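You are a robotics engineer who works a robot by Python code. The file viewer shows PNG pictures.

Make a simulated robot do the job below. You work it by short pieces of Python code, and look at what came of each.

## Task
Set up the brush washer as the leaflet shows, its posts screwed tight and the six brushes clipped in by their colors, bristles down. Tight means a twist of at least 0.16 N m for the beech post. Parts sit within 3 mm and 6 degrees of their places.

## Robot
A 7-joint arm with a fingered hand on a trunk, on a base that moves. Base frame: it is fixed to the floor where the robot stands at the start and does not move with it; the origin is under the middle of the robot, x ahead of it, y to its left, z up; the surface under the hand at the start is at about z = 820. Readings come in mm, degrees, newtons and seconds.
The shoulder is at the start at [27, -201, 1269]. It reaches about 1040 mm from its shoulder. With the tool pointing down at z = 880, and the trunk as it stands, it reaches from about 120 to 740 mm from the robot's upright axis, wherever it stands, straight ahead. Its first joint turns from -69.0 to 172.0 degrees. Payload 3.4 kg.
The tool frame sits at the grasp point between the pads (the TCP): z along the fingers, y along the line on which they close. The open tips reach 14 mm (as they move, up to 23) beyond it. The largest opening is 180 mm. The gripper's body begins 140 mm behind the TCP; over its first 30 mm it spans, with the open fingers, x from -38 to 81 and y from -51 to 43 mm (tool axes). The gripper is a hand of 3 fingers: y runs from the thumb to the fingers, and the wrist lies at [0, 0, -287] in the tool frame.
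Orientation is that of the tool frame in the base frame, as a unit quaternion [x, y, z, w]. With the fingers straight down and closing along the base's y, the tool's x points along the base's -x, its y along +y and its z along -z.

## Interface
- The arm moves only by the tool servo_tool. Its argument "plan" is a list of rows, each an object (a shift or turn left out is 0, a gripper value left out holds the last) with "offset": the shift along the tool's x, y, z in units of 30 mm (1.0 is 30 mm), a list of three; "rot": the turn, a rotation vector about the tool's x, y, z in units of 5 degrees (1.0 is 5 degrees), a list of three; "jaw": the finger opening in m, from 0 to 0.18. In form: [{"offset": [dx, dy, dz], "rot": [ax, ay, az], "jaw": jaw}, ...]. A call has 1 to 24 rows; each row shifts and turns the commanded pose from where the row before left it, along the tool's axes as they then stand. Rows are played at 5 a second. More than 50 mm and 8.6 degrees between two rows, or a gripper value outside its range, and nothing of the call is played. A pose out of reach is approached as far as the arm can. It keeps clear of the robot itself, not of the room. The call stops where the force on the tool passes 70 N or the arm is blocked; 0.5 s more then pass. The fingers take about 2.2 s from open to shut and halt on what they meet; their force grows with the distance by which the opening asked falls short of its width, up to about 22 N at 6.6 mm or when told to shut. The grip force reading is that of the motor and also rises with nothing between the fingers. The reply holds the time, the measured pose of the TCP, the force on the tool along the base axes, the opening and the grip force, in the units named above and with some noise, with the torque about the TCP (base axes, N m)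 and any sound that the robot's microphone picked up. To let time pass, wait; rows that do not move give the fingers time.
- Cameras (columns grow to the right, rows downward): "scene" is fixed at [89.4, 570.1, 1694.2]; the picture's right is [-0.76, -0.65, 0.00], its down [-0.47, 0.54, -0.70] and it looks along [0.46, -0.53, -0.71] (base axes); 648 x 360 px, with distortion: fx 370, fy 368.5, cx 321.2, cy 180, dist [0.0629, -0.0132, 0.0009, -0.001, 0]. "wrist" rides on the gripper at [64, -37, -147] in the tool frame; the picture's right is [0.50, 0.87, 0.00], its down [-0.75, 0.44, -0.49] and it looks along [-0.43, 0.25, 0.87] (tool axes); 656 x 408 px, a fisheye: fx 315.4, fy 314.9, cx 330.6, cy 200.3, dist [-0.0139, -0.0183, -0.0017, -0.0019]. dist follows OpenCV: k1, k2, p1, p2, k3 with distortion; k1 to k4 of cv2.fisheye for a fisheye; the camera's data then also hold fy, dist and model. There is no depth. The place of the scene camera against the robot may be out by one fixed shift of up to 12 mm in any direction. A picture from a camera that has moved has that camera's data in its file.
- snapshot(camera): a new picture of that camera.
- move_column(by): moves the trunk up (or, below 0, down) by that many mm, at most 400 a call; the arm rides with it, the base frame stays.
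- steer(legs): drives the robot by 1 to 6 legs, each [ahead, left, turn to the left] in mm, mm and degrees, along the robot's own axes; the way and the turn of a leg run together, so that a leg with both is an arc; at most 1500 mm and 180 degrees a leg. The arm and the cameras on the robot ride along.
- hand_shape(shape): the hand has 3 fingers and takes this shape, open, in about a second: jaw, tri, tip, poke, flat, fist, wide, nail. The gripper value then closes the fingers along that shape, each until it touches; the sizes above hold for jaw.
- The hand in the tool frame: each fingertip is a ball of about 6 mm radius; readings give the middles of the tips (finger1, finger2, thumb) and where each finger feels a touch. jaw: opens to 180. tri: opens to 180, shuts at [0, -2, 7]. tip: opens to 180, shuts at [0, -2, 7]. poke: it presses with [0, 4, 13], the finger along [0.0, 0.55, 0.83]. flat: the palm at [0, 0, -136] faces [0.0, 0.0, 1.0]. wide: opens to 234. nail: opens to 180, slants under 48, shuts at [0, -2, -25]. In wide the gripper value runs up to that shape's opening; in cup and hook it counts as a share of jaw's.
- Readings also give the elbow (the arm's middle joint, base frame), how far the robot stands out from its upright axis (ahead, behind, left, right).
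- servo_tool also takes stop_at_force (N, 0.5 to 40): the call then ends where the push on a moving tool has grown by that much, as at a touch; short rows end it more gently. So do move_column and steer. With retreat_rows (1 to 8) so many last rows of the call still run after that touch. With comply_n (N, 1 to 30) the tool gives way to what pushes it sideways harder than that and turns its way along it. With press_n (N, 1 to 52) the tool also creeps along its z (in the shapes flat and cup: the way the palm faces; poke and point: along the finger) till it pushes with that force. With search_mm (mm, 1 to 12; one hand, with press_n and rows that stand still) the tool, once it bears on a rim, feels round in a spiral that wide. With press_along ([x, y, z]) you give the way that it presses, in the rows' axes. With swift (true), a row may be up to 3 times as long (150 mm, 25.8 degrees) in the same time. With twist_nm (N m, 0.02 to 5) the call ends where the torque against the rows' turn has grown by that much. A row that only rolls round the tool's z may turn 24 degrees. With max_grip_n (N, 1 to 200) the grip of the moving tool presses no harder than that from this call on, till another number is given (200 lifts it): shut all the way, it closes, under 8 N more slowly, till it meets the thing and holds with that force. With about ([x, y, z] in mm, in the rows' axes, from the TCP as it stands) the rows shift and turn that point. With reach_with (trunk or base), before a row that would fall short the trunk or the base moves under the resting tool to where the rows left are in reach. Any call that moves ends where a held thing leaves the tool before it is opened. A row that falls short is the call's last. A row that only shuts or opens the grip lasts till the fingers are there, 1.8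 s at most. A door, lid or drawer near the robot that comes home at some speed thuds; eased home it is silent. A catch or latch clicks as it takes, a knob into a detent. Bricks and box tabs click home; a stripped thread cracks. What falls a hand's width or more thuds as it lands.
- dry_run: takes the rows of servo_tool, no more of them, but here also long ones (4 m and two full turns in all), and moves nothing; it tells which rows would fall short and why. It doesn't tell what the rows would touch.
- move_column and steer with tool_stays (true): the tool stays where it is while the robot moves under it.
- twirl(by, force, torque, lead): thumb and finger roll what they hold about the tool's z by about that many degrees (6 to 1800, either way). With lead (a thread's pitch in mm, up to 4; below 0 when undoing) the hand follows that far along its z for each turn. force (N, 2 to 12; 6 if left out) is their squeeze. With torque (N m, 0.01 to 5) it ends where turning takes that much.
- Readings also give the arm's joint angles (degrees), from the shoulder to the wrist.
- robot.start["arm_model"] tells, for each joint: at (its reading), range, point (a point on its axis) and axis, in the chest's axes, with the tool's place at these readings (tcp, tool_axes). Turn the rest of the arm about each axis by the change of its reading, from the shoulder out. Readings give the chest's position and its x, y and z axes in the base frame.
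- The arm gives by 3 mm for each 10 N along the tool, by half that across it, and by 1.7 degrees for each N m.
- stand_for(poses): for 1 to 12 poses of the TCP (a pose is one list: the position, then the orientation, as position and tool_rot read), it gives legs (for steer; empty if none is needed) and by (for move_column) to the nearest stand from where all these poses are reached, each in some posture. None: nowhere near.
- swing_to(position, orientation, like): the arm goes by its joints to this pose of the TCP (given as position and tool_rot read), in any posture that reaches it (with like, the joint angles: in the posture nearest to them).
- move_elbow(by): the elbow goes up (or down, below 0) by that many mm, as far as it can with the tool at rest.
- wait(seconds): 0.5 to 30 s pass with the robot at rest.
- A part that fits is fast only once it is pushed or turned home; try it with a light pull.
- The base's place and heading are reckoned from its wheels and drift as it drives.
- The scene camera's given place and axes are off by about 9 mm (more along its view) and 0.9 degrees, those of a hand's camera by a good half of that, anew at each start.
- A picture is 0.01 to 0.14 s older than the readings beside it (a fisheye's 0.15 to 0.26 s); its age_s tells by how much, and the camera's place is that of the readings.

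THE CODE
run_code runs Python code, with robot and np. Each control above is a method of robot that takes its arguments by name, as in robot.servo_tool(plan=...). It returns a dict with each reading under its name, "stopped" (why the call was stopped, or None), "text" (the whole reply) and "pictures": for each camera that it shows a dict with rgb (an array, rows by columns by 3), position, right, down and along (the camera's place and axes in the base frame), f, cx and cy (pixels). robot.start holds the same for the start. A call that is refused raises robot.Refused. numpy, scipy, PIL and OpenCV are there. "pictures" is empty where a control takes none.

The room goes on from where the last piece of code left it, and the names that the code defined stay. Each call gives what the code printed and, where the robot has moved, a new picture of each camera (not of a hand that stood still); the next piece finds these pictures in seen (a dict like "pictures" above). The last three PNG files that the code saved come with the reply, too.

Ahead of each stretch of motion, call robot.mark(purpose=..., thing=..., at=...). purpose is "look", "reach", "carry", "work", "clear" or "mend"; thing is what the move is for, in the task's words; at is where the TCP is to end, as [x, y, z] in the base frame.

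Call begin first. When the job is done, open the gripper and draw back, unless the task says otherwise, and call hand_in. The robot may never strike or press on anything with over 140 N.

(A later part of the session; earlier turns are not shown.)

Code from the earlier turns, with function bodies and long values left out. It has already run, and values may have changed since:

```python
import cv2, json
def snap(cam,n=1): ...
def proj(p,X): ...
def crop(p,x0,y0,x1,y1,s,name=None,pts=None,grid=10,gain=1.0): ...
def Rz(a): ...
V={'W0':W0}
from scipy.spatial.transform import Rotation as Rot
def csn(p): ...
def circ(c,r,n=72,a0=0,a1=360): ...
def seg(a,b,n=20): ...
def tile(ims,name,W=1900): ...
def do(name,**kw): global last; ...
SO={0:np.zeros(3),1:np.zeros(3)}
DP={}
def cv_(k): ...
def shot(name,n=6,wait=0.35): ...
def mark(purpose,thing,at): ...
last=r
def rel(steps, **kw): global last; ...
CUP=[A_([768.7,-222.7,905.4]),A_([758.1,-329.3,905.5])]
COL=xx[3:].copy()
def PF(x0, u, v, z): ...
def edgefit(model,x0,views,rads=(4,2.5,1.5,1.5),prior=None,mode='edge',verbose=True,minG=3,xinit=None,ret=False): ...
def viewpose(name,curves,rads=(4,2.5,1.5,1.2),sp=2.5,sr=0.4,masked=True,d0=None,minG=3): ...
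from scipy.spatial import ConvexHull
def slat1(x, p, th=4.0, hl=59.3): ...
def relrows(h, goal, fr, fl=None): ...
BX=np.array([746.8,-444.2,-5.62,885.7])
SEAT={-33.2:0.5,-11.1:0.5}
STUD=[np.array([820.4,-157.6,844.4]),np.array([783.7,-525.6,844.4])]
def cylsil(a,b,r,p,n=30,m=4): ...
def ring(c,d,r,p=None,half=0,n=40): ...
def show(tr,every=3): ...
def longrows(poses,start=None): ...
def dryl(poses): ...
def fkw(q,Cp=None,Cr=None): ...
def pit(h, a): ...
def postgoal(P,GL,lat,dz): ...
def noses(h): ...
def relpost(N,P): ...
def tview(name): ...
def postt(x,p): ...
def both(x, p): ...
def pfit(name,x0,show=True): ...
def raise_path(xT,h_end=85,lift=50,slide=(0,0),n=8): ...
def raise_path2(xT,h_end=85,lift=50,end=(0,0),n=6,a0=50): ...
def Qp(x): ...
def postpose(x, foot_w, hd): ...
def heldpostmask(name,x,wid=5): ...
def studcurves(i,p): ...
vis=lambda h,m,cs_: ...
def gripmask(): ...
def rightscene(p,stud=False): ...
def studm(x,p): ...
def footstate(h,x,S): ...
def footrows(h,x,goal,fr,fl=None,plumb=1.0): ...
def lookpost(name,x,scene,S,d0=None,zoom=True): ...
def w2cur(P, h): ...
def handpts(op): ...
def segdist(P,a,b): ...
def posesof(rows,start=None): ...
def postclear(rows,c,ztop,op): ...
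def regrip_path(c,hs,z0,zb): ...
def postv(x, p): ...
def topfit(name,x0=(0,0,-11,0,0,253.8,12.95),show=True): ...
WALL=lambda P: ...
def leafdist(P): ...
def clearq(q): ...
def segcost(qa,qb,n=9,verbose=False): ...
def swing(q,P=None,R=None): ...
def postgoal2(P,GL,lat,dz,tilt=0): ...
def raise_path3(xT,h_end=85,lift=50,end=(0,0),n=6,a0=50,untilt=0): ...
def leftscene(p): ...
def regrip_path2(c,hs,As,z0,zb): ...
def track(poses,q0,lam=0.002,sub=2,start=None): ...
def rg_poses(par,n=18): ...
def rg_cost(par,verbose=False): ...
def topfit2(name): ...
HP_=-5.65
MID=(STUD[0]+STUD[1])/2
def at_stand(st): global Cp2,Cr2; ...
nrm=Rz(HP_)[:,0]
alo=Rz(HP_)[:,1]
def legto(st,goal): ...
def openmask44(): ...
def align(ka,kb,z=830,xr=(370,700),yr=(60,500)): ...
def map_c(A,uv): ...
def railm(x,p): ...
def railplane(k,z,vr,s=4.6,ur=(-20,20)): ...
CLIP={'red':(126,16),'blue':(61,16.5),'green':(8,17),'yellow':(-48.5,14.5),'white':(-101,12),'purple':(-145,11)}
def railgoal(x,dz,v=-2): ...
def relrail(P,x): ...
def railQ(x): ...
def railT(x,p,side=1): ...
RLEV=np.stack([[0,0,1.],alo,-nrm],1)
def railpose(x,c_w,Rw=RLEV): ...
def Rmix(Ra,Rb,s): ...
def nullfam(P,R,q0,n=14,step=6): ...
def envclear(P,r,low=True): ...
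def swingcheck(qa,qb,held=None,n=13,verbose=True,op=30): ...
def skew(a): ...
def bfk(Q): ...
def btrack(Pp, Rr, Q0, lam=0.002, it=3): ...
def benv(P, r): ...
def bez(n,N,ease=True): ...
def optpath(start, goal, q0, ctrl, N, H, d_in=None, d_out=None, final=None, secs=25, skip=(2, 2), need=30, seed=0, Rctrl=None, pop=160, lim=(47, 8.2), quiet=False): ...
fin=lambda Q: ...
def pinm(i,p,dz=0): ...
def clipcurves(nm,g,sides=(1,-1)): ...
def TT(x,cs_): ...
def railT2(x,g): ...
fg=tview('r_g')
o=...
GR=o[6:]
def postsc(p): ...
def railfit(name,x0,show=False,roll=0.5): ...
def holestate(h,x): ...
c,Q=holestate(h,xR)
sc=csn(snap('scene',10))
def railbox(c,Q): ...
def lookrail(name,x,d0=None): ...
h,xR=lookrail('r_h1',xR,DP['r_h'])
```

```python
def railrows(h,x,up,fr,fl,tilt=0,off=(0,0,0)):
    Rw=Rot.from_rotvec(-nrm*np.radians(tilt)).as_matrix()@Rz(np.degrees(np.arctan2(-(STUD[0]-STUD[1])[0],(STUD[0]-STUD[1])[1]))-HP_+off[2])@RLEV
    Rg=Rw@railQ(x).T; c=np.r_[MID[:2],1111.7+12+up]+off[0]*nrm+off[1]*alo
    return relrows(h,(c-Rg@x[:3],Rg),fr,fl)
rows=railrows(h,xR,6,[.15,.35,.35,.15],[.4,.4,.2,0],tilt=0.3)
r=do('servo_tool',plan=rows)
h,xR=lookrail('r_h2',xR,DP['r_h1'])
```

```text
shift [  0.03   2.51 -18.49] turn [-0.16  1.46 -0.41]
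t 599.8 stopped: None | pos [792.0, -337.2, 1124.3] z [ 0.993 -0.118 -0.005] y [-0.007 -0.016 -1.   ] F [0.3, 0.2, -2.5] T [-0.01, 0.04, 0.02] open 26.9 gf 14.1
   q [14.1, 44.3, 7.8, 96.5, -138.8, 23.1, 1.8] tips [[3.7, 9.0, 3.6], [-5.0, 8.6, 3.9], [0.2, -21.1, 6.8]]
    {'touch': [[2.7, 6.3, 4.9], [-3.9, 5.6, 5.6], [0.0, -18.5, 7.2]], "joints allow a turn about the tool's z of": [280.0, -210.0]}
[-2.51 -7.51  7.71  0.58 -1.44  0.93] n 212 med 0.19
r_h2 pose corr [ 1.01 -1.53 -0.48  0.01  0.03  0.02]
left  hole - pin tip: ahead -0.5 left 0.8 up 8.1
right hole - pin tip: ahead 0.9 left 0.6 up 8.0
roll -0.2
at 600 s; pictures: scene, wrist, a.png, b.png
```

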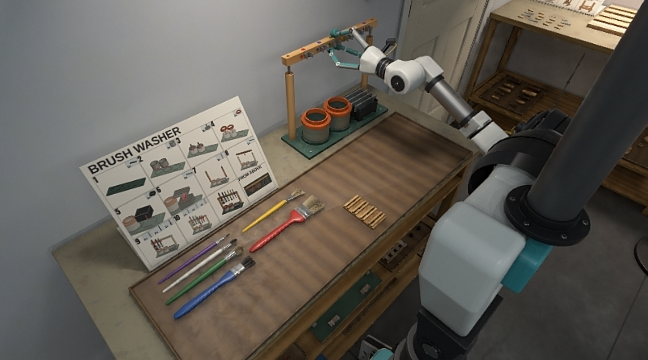

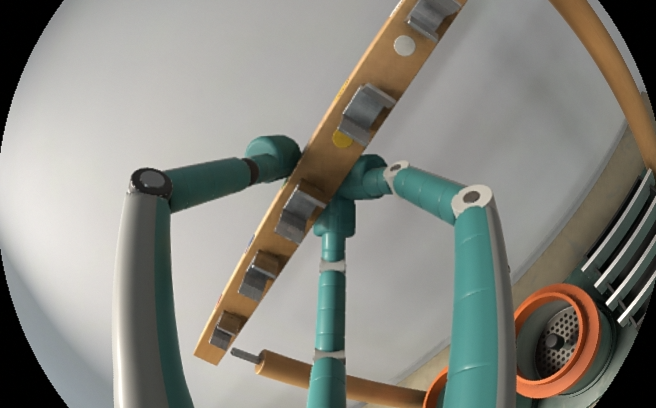

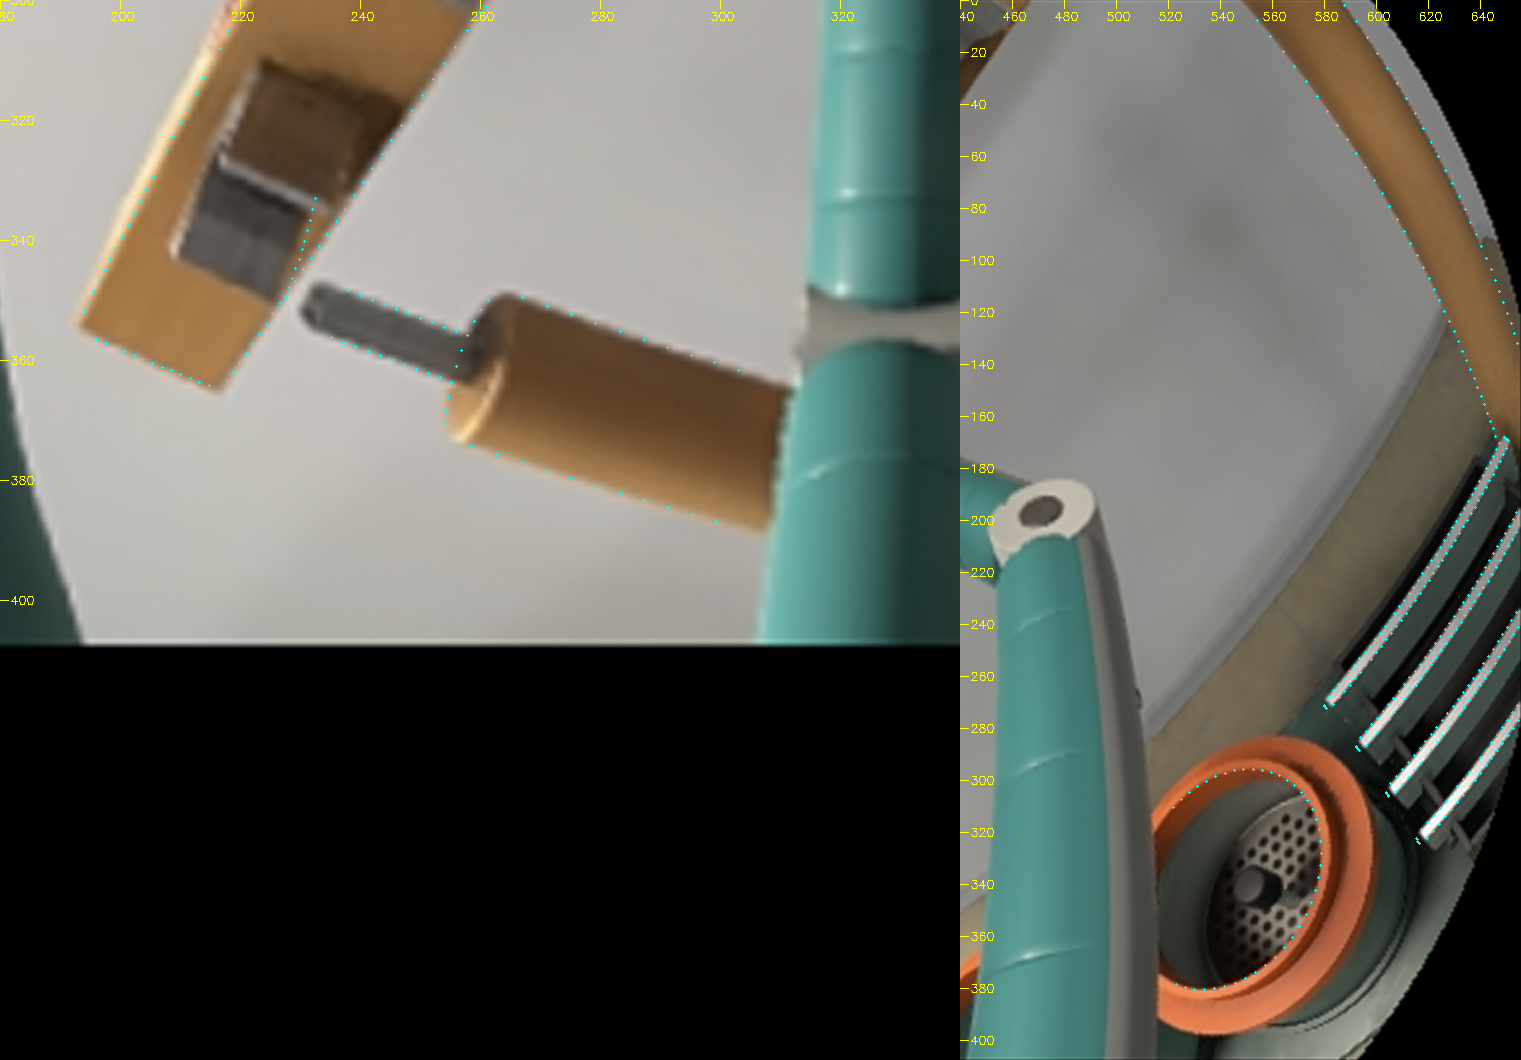

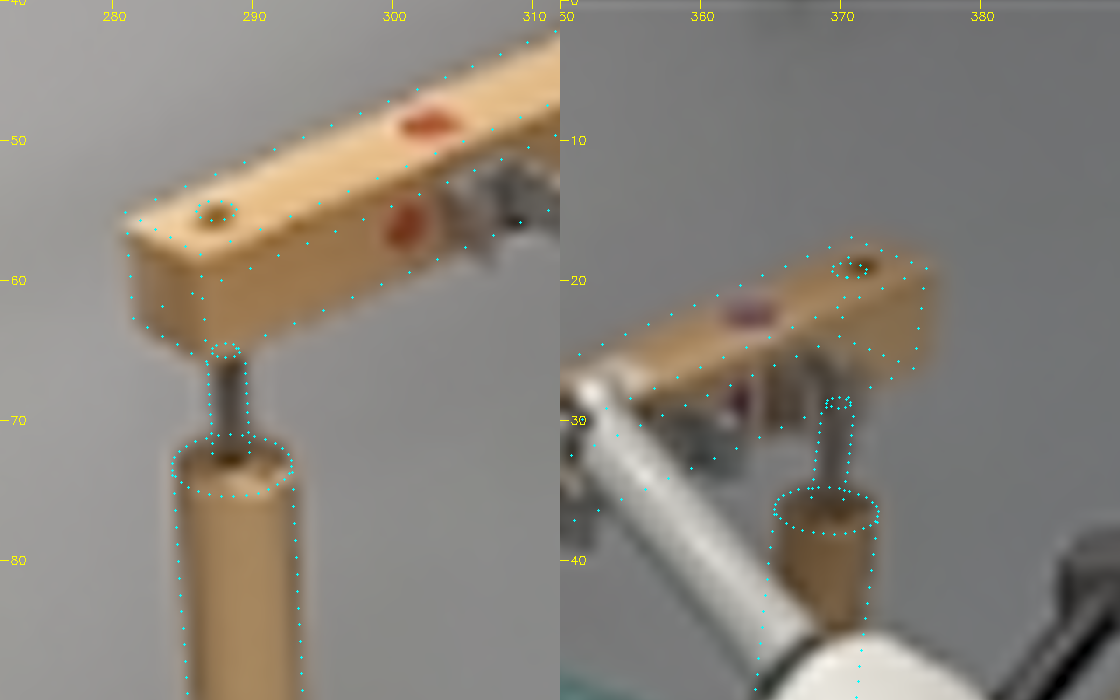

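```python
ez=np.array([0,0,1.])
r=rel([-alo*0.5-ez*3,-ez*3,-ez*2,-ez*2,-ez*2,-ez*2,-ez*2],stop_at_force=2.5)
h,xR=lookrail('r_h3',xR,DP['r_h2'])
```

```text
t 601.7 stopped: stopped in row 7: the force on the tool changed by as much as was asked; the commanded pose now lies on the row's line, as far along as the tool got | pos [793.3, -337.7, 1111.0] z [ 0.993 -0.119 -0.004] y [-0.006 -0.017 -1.   ] F [0.1, 3.3, -1.5] T [-0.04, -0.03, 0.02] open 28.1 gf 13.7
   q [13.4, 44.3, 7.0, 95.2, -138.2, 21.0, 0.9] tips [[3.7, 9.0, 3.6], [-5.7, 10.3, 2.9], [-0.1, -20.7, 5.7]]
    {'touch': [[3.1, 6.5, 4.2], [-4.2, 7.4, 3.5], [-0.4, -18.5, 5.5]], "joints allow a turn about the tool's z of": [290.0, -210.0], 'stopped in row 7': "the force on the tool changed by as much as was asked; the commanded pose now lies on the row's line, as far along as the tool got"}
[-2.69 -6.74  7.66  0.49 -1.02 -1.81] n 206 med 0.2
r_h3 pose corr [-0.76 -2.47 -2.83 -0.05 -0.18  0.06]
left  hole - pin tip: ahead 0.3 left -0.6 up -18.1
right hole - pin tip: ahead -0.8 left -0.3 up 0.5
roll -0.2
at 602 s; pictures: scene, wrist, a.png, b.png
```

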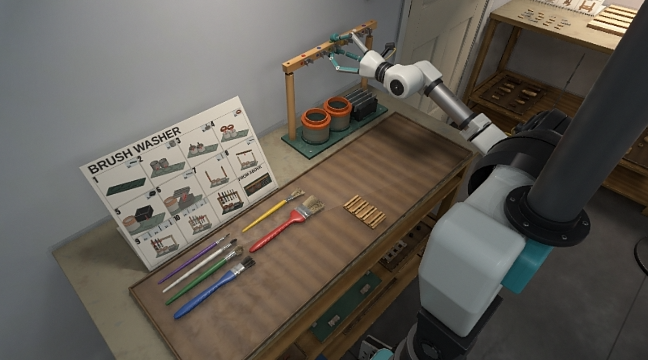

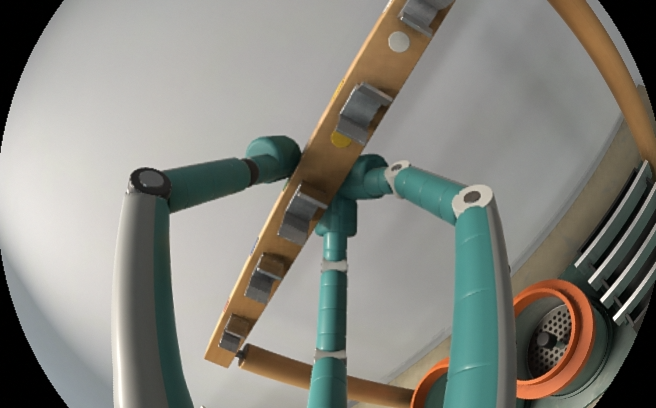

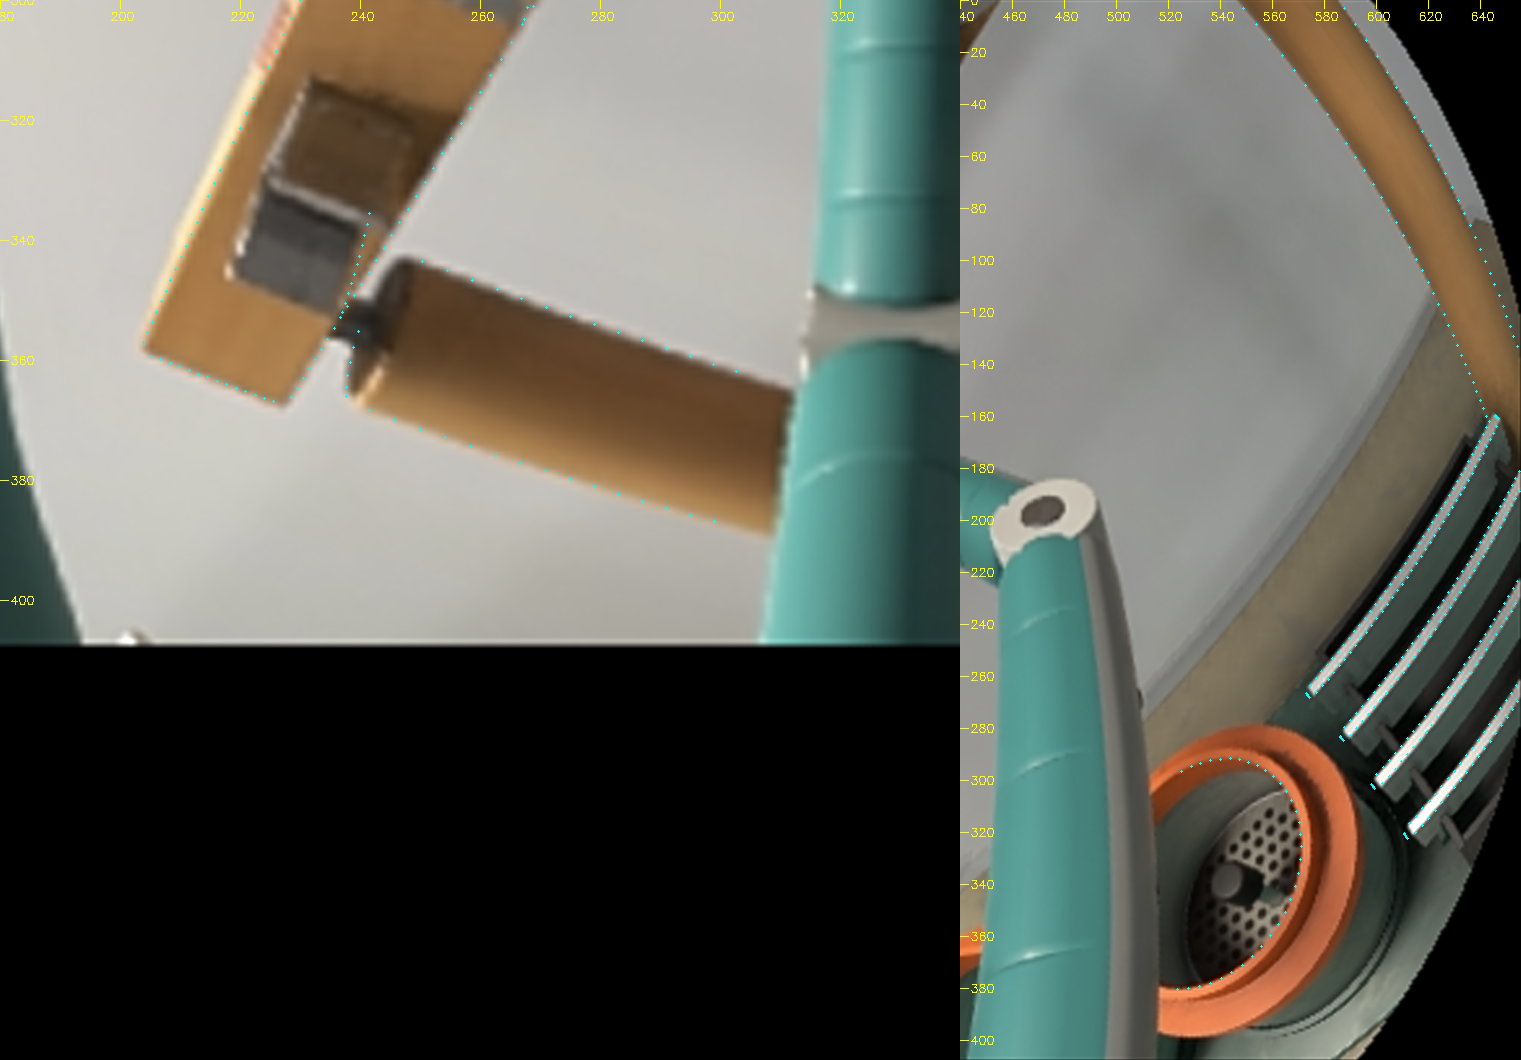

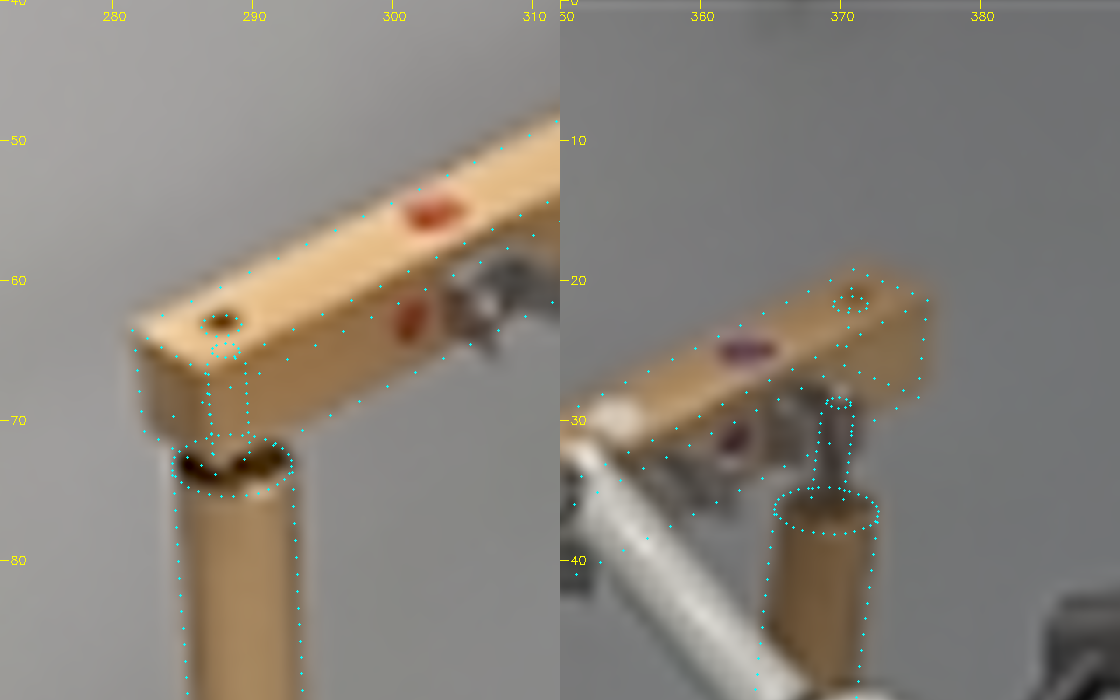

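```python
def sceneoff(name,c,Q,verbose=True):
    sc=V[name]['sc']; rgt=np.array(sc['right']); dwn=np.array(sc['down']); out=[]
    for i,vr,ve in ((0,(140,197),199.5),(1,(-197,-130),-199.5)):
        T=lambda P:c+np.asarray(P,float)@Q.T
        cs_=[T(seg((12,vr[0],-12),(12,vr[1],-12),14)),T(seg((12,ve,-10),(12,ve,10),6))]+([T(seg((-10,ve,-12),(10,ve,-12),6))] if i==0 else [T(seg((-10,ve,12),(10,ve,12),8))])
        a=edgefit(lambda x,p:[k+x[0]*rgt+x[1]*dwn for k in cs_],[0,0],[sc],rads=(1.5,1.2),prior=[5,5],verbose=False,minG=2)
        cp=np.r_[STUD[i][:2],1084.7]; ps=cylsil(cp-[0,0,60],cp,12.95,sc,14,3)
        b=edgefit(lambda x,p:[cc for cc in cylsil(cp+x[0]*rgt-[0,0,50],cp+x[0]*rgt,x[1],sc,14,3)],[0,12.95],[sc],rads=(1.5,1.2),prior=[5,3],verbose=False,minG=2)
        print(['left','right'][i],'rail shift (right,down) mm',a.round(1),'post shift, r',b.round(1))
for k in ('r_h1','r_h2','r_h3'):
    x=railfit(k,xR if k=='r_h3' else [-2.5,-7.5,7.7,.5,-1.4,.95]); c,Q=holestate(cv_(k),x); sceneoff(k,c,Q)
sc=V['r_h3']['sc']; crop(sc,358,12,384,44,40,'a.png',pts=proj(sc,np.vstack(railbox(c,Q)+pinm(1,sc))),grid=5,gain=1.5)
```

```text
[-2.53 -7.5   7.73  0.56 -1.38  0.96] n 215 med 0.19
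left  hole - pin tip: ahead -4.6 left -2.3 up 24.9
right hole - pin tip: ahead 4.8 left -2.4 up 24.2
roll -0.2
left rail shift (right,down) mm [ 0.8 -0.1] post shift, r [ 0.7 13.4]
right rail shift (right,down) mm [2.3 0.9] post shift, r [ 0.2 13. ]
[-2.51 -7.5   7.73  0.55 -1.45  0.93] n 213 med 0.19
left  hole - pin tip: ahead -0.5 left 0.8 up 8.1
right hole - pin tip: ahead 0.9 left 0.6 up 8.0
roll -0.2
left rail shift (right,down) mm [0.3 1.9] post shift, r [ 0.7 13.4]
right rail shift (right,down) mm [2.9 1.8] post shift, r [ 0.8 12.2]
[-2.62 -6.77  7.67  0.72 -1.04 -1.81] n 210 med 0.2
left  hole - pin tip: ahead 0.3 left -0.7 up -18.1
right hole - pin tip: ahead -0.7 left -0.4 up 0.5
roll -0.4
left rail shift (right,down) mm [ 0.1 -0.4] post shift, r [ 0.9 13.3]
right rail shift (right,down) mm [ 1.8 -0.4] post shift, r [ 0.3 12.5]
at 602 s; pictures: a.png
```

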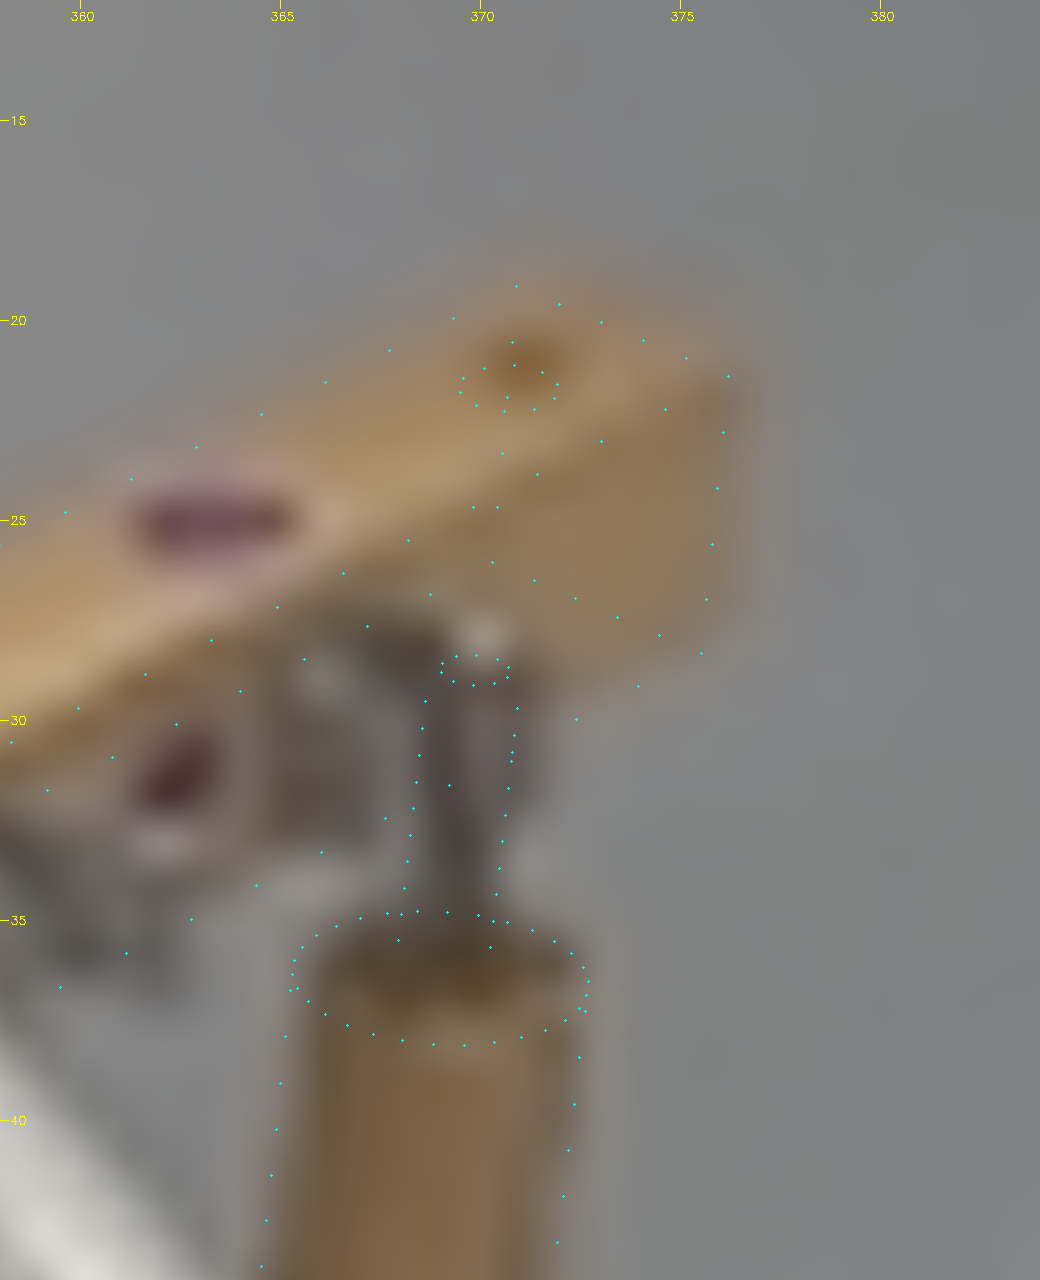

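```python
import inspect
h,xR=lookrail('r_h4',xR,DP['r_h3']); c,Q=holestate(h,xR); sceneoff('r_h4',c,Q)
from PIL import Image
Image.fromarray(np.array(h['rgb']).astype(np.uint8)).resize((1312,816)).save('c.png')
```

```text
[-2.64 -6.78  7.62  0.66 -1.03 -1.82] n 207 med 0.19
r_h4 pose corr [-0.69 -2.41 -2.75 -0.07 -0.15  0.06]
left  hole - pin tip: ahead 0.4 left -0.6 up -18.1
right hole - pin tip: ahead -0.7 left -0.3 up 0.6
roll -0.3
left  hole - pin tip: ahead 0.4 left -0.6 up -18.1
right hole - pin tip: ahead -0.7 left -0.3 up 0.6
roll -0.3
left rail shift (right,down) mm [ 0.2 -0.4] post shift, r [ 0.9 13.3]
right rail shift (right,down) mm [ 2.  -0.5] post shift, r [ 0.3 12.5]
at 602 s; pictures: a.png, b.png, c.png
```

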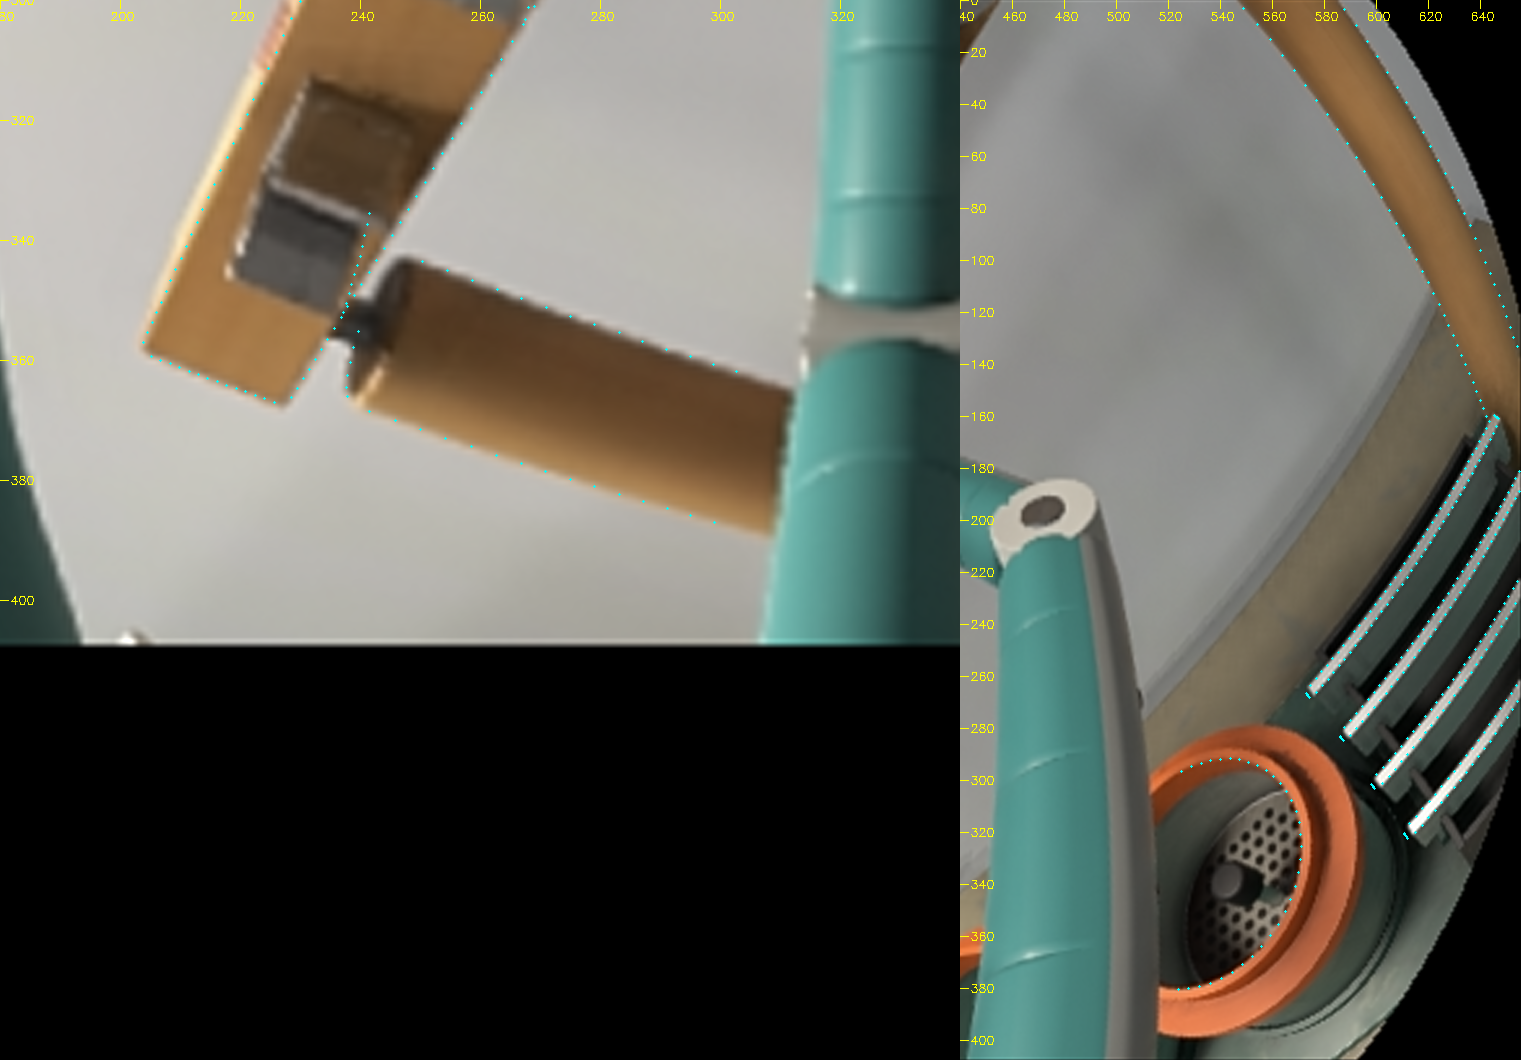

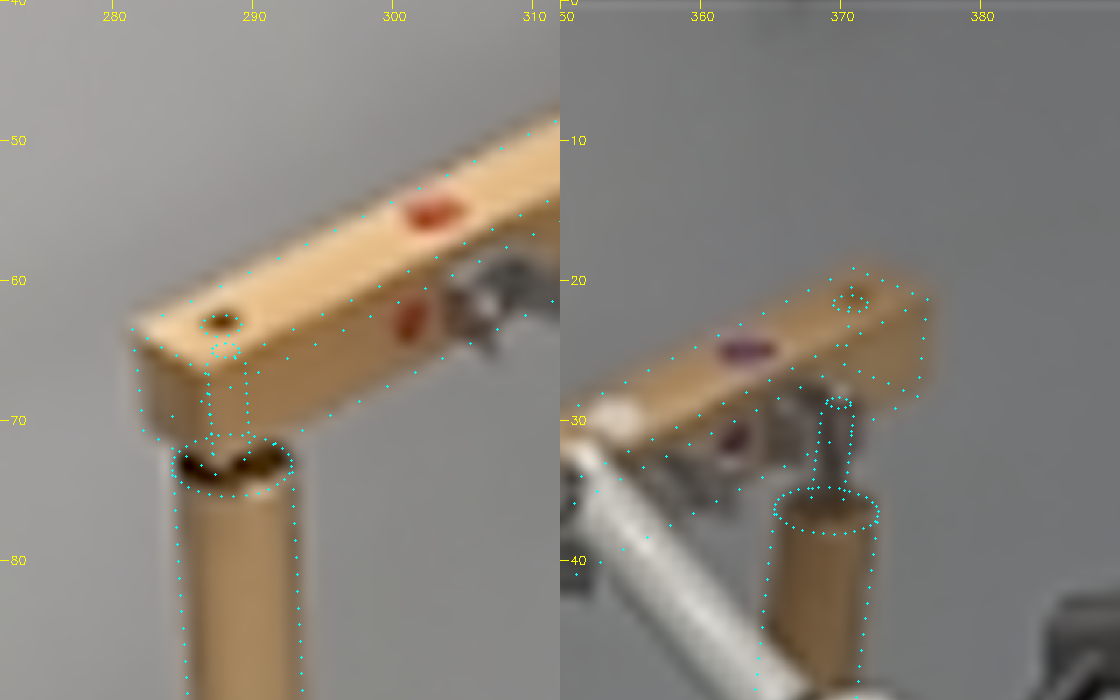

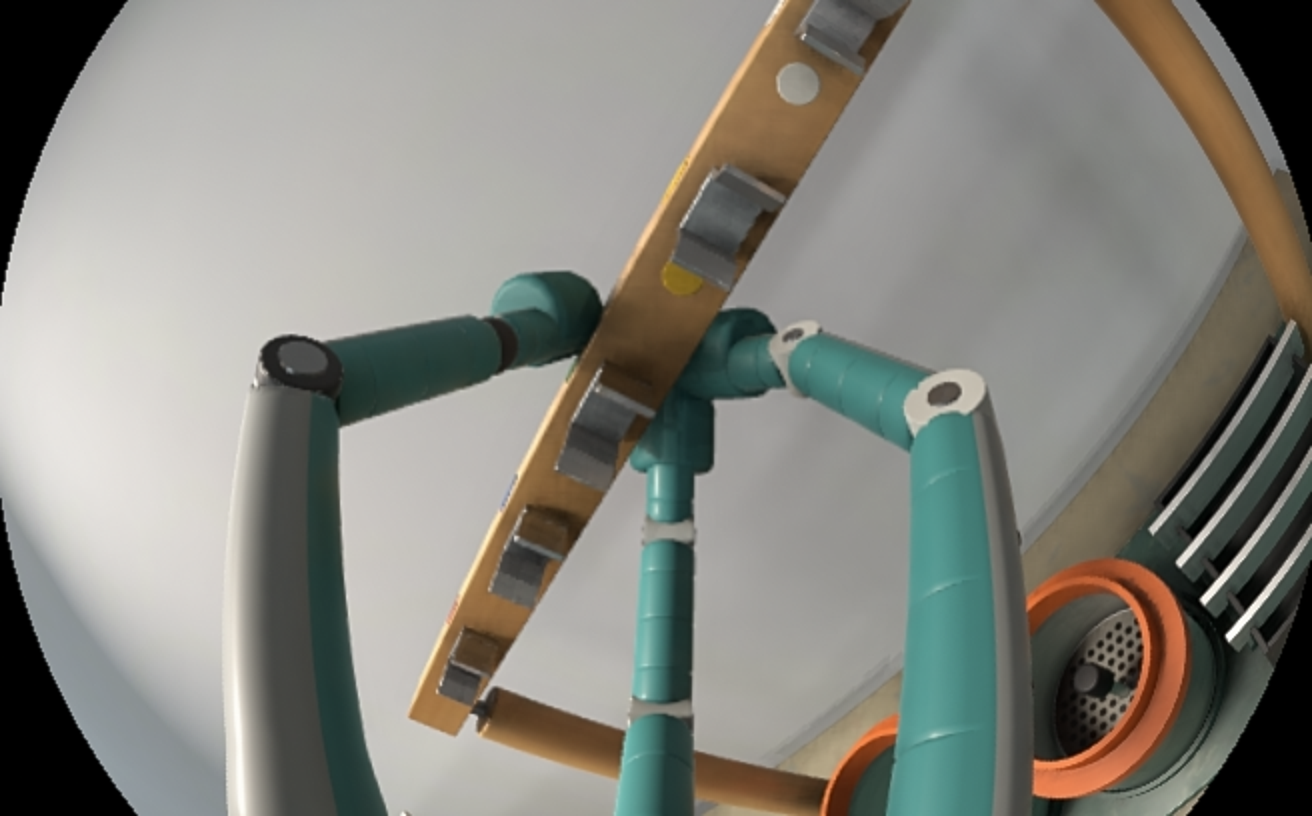

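```python
mark('carry','rail',[794.8,-337.3,1111])
Rw=Rz(-SO[3][2]) if False else np.eye(3)
st=0.38*nrm+0.12*alo
r=rel([tuple(st)]*4+[(0,0,0)]*2)
h,xR=lookrail('r_h5',xR,DP['r_h4']); c,Q=holestate(h,xR); sceneoff('r_h5',c,Q); print(last['force'],last['wrist_torque'])
```

```text
t 603.0 stopped: None | pos [795.0, -339.1, 1111.1] z [ 0.993 -0.119 -0.004] y [-0.006 -0.017 -1.   ] F [0.5, 2.3, -2.1] T [-0.08, -0.01, 0.01] open 28.4 gf 14.1
   q [13.6, 44.2, 6.9, 95.1, -138.3, 21.0, 0.9] tips [[3.7, 9.0, 3.6], [-5.7, 10.3, 2.9], [-0.1, -20.7, 5.7]]
    {'mean force': [-0.59, 2.17, -2.84], 'touch': [[2.8, 6.4, 4.1], [-4.3, 6.6, 3.5], [0.3, -17.4, 5.8]], "joints allow a turn about the tool's z of": [290.0, -210.0]}
[-2.68 -6.61  7.53  0.67 -1.62 -1.91] n 214 med 0.2
r_h5 pose corr [ 0.48 -2.33 -1.97 -0.09  0.01 -0.  ]
left  hole - pin tip: ahead 0.5 left -0.6 up -17.8
right hole - pin tip: ahead 3.3 left -0.3 up 1.6
roll -0.2
left  hole - pin tip: ahead 0.5 left -0.6 up -17.8
right hole - pin tip: ahead 3.3 left -0.3 up 1.6
roll -0.2
left rail shift (right,down) mm [ 0.4 -0.2] post shift, r [ 0.9 13.3]
right rail shift (right,down) mm [ 2.5 -1.1] post shift, r [ 0.4 12.6]
[0.5, 2.3, -2.1] [-0.08, -0.01, 0.01]
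at 603 s; pictures: scene, wrist, a.png, b.png
```

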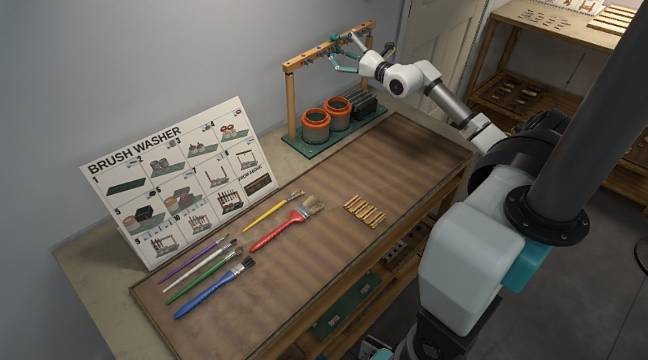

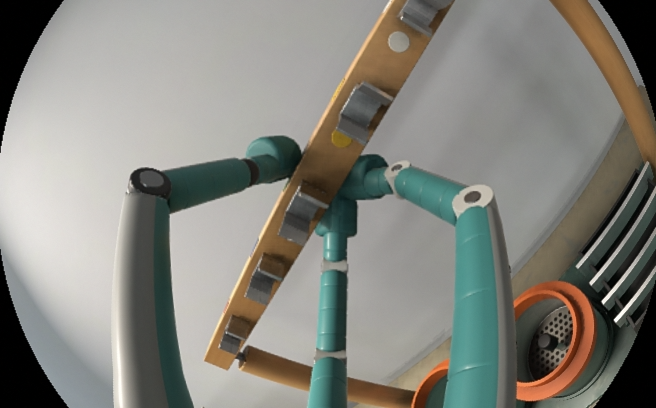

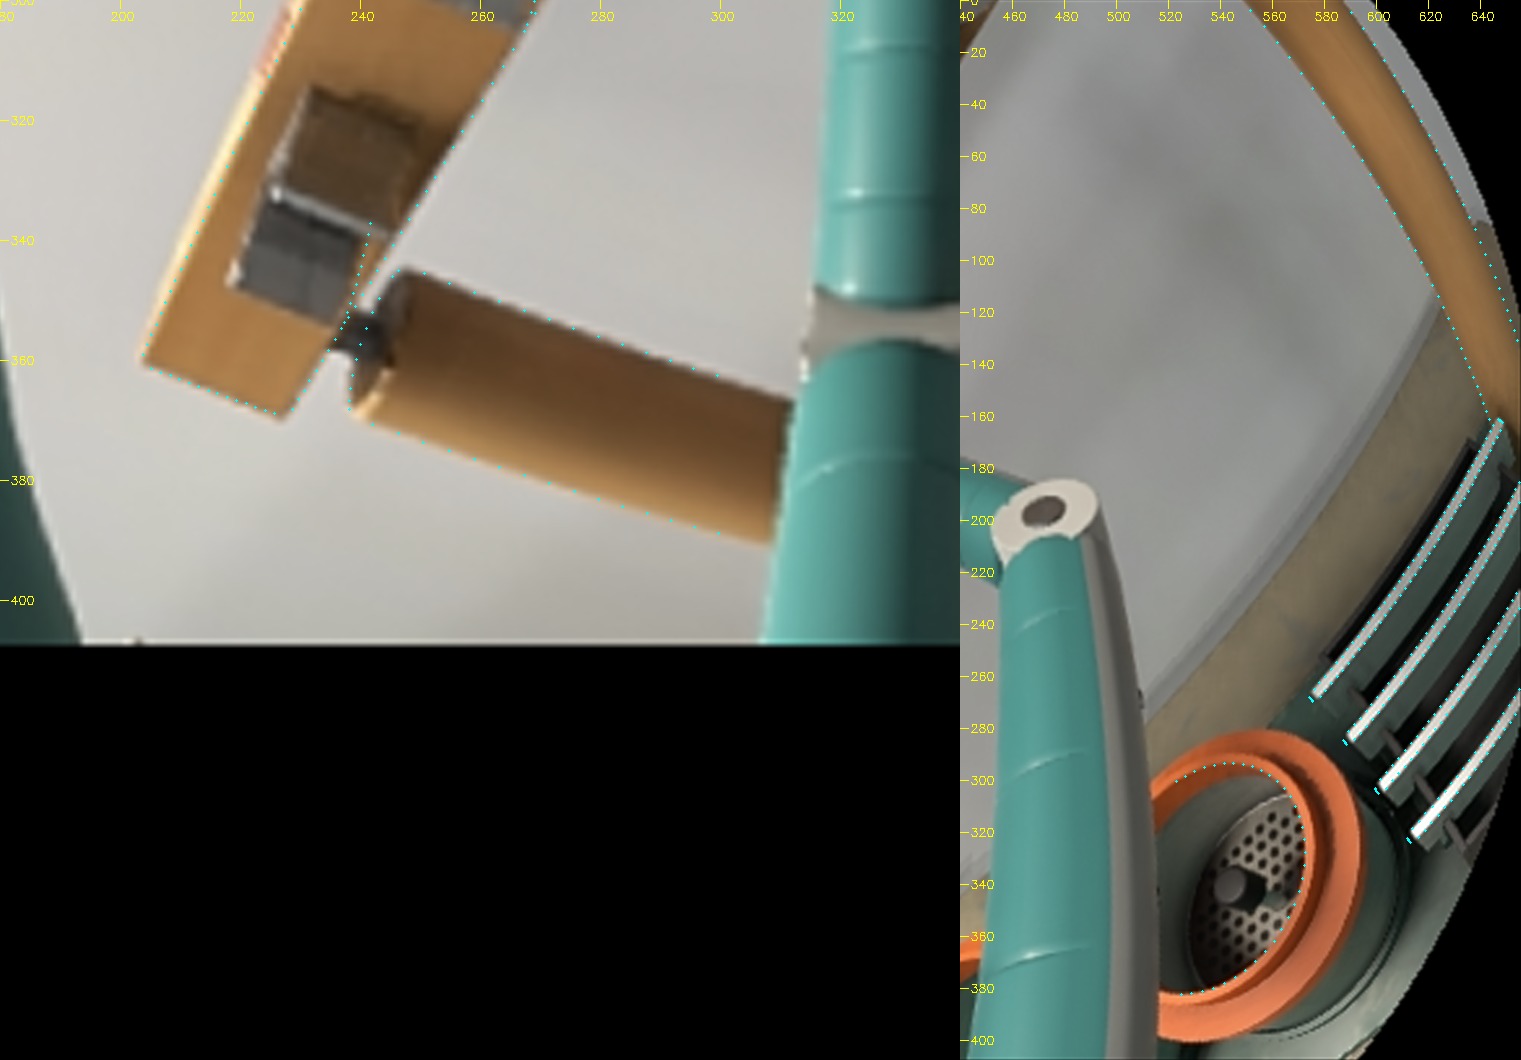

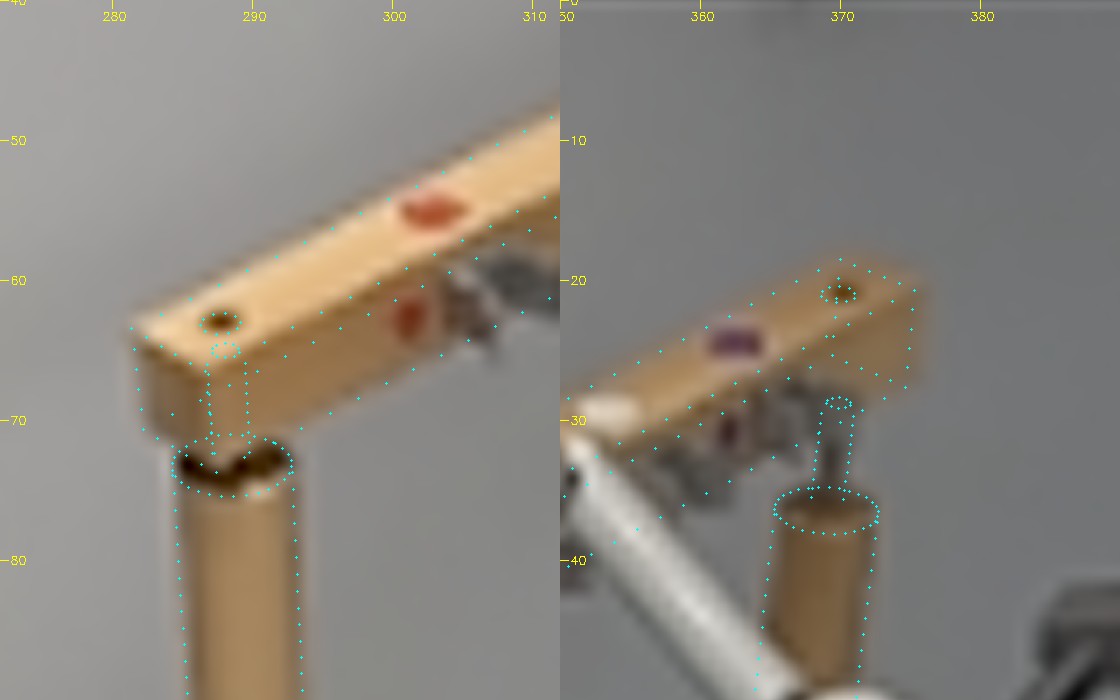

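```python
mark('carry','rail',[794.4,-338.5,1109])
st=-0.08*nrm+np.array([0,0,-0.4])
r=rel([tuple(st)]*5+[(0,0,0)]*3)
h,xR=lookrail('r_h6',xR,DP['r_h5']); sceneoff('r_h6',*holestate(h,xR)); print(last['force'],last['wrist_torque'])
```

```text
t 604.7 stopped: None | pos [794.5, -338.5, 1110.4] z [ 0.993 -0.119 -0.004] y [-0.006 -0.017 -1.   ] F [0.1, 1.5, -1.7] T [-0.05, -0.03, -0.01] open 28.3 gf 14.0
   q [13.5, 44.2, 6.9, 95.1, -138.2, 20.9, 0.8] tips [[3.8, 8.6, 2.8], [-5.7, 10.3, 2.9], [-0.1, -20.7, 5.7]]
    {'mean force': [0.12, 2.3, -2.79], 'touch': [[3.5, 6.3, 4.3], [-4.4, 7.3, 3.1], [0.6, -18.1, 6.5]], "joints allow a turn about the tool's z of": [290.0, -210.0]}
[-2.79 -6.71  7.58  0.7  -1.47 -1.75] n 210 med 0.19
r_h6 pose corr [ 1.04 -0.78 -2.38 -0.06  0.02  0.08]
left  hole - pin tip: ahead 0.5 left -0.6 up -17.9
right hole - pin tip: ahead 2.5 left -0.3 up 0.9
roll -0.3
left  hole - pin tip: ahead 0.5 left -0.6 up -17.9
right hole - pin tip: ahead 2.5 left -0.3 up 0.9
roll -0.3
left rail shift (right,down) mm [ 0.4 -0.5] post shift, r [ 0.9 13.3]
right rail shift (right,down) mm [ 2.7 -0.1] post shift, r [ 0.4 12.6]
[0.1, 1.5, -1.7] [-0.05, -0.03, -0.01]
at 605 s; pictures: scene, wrist, a.png, b.png
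```

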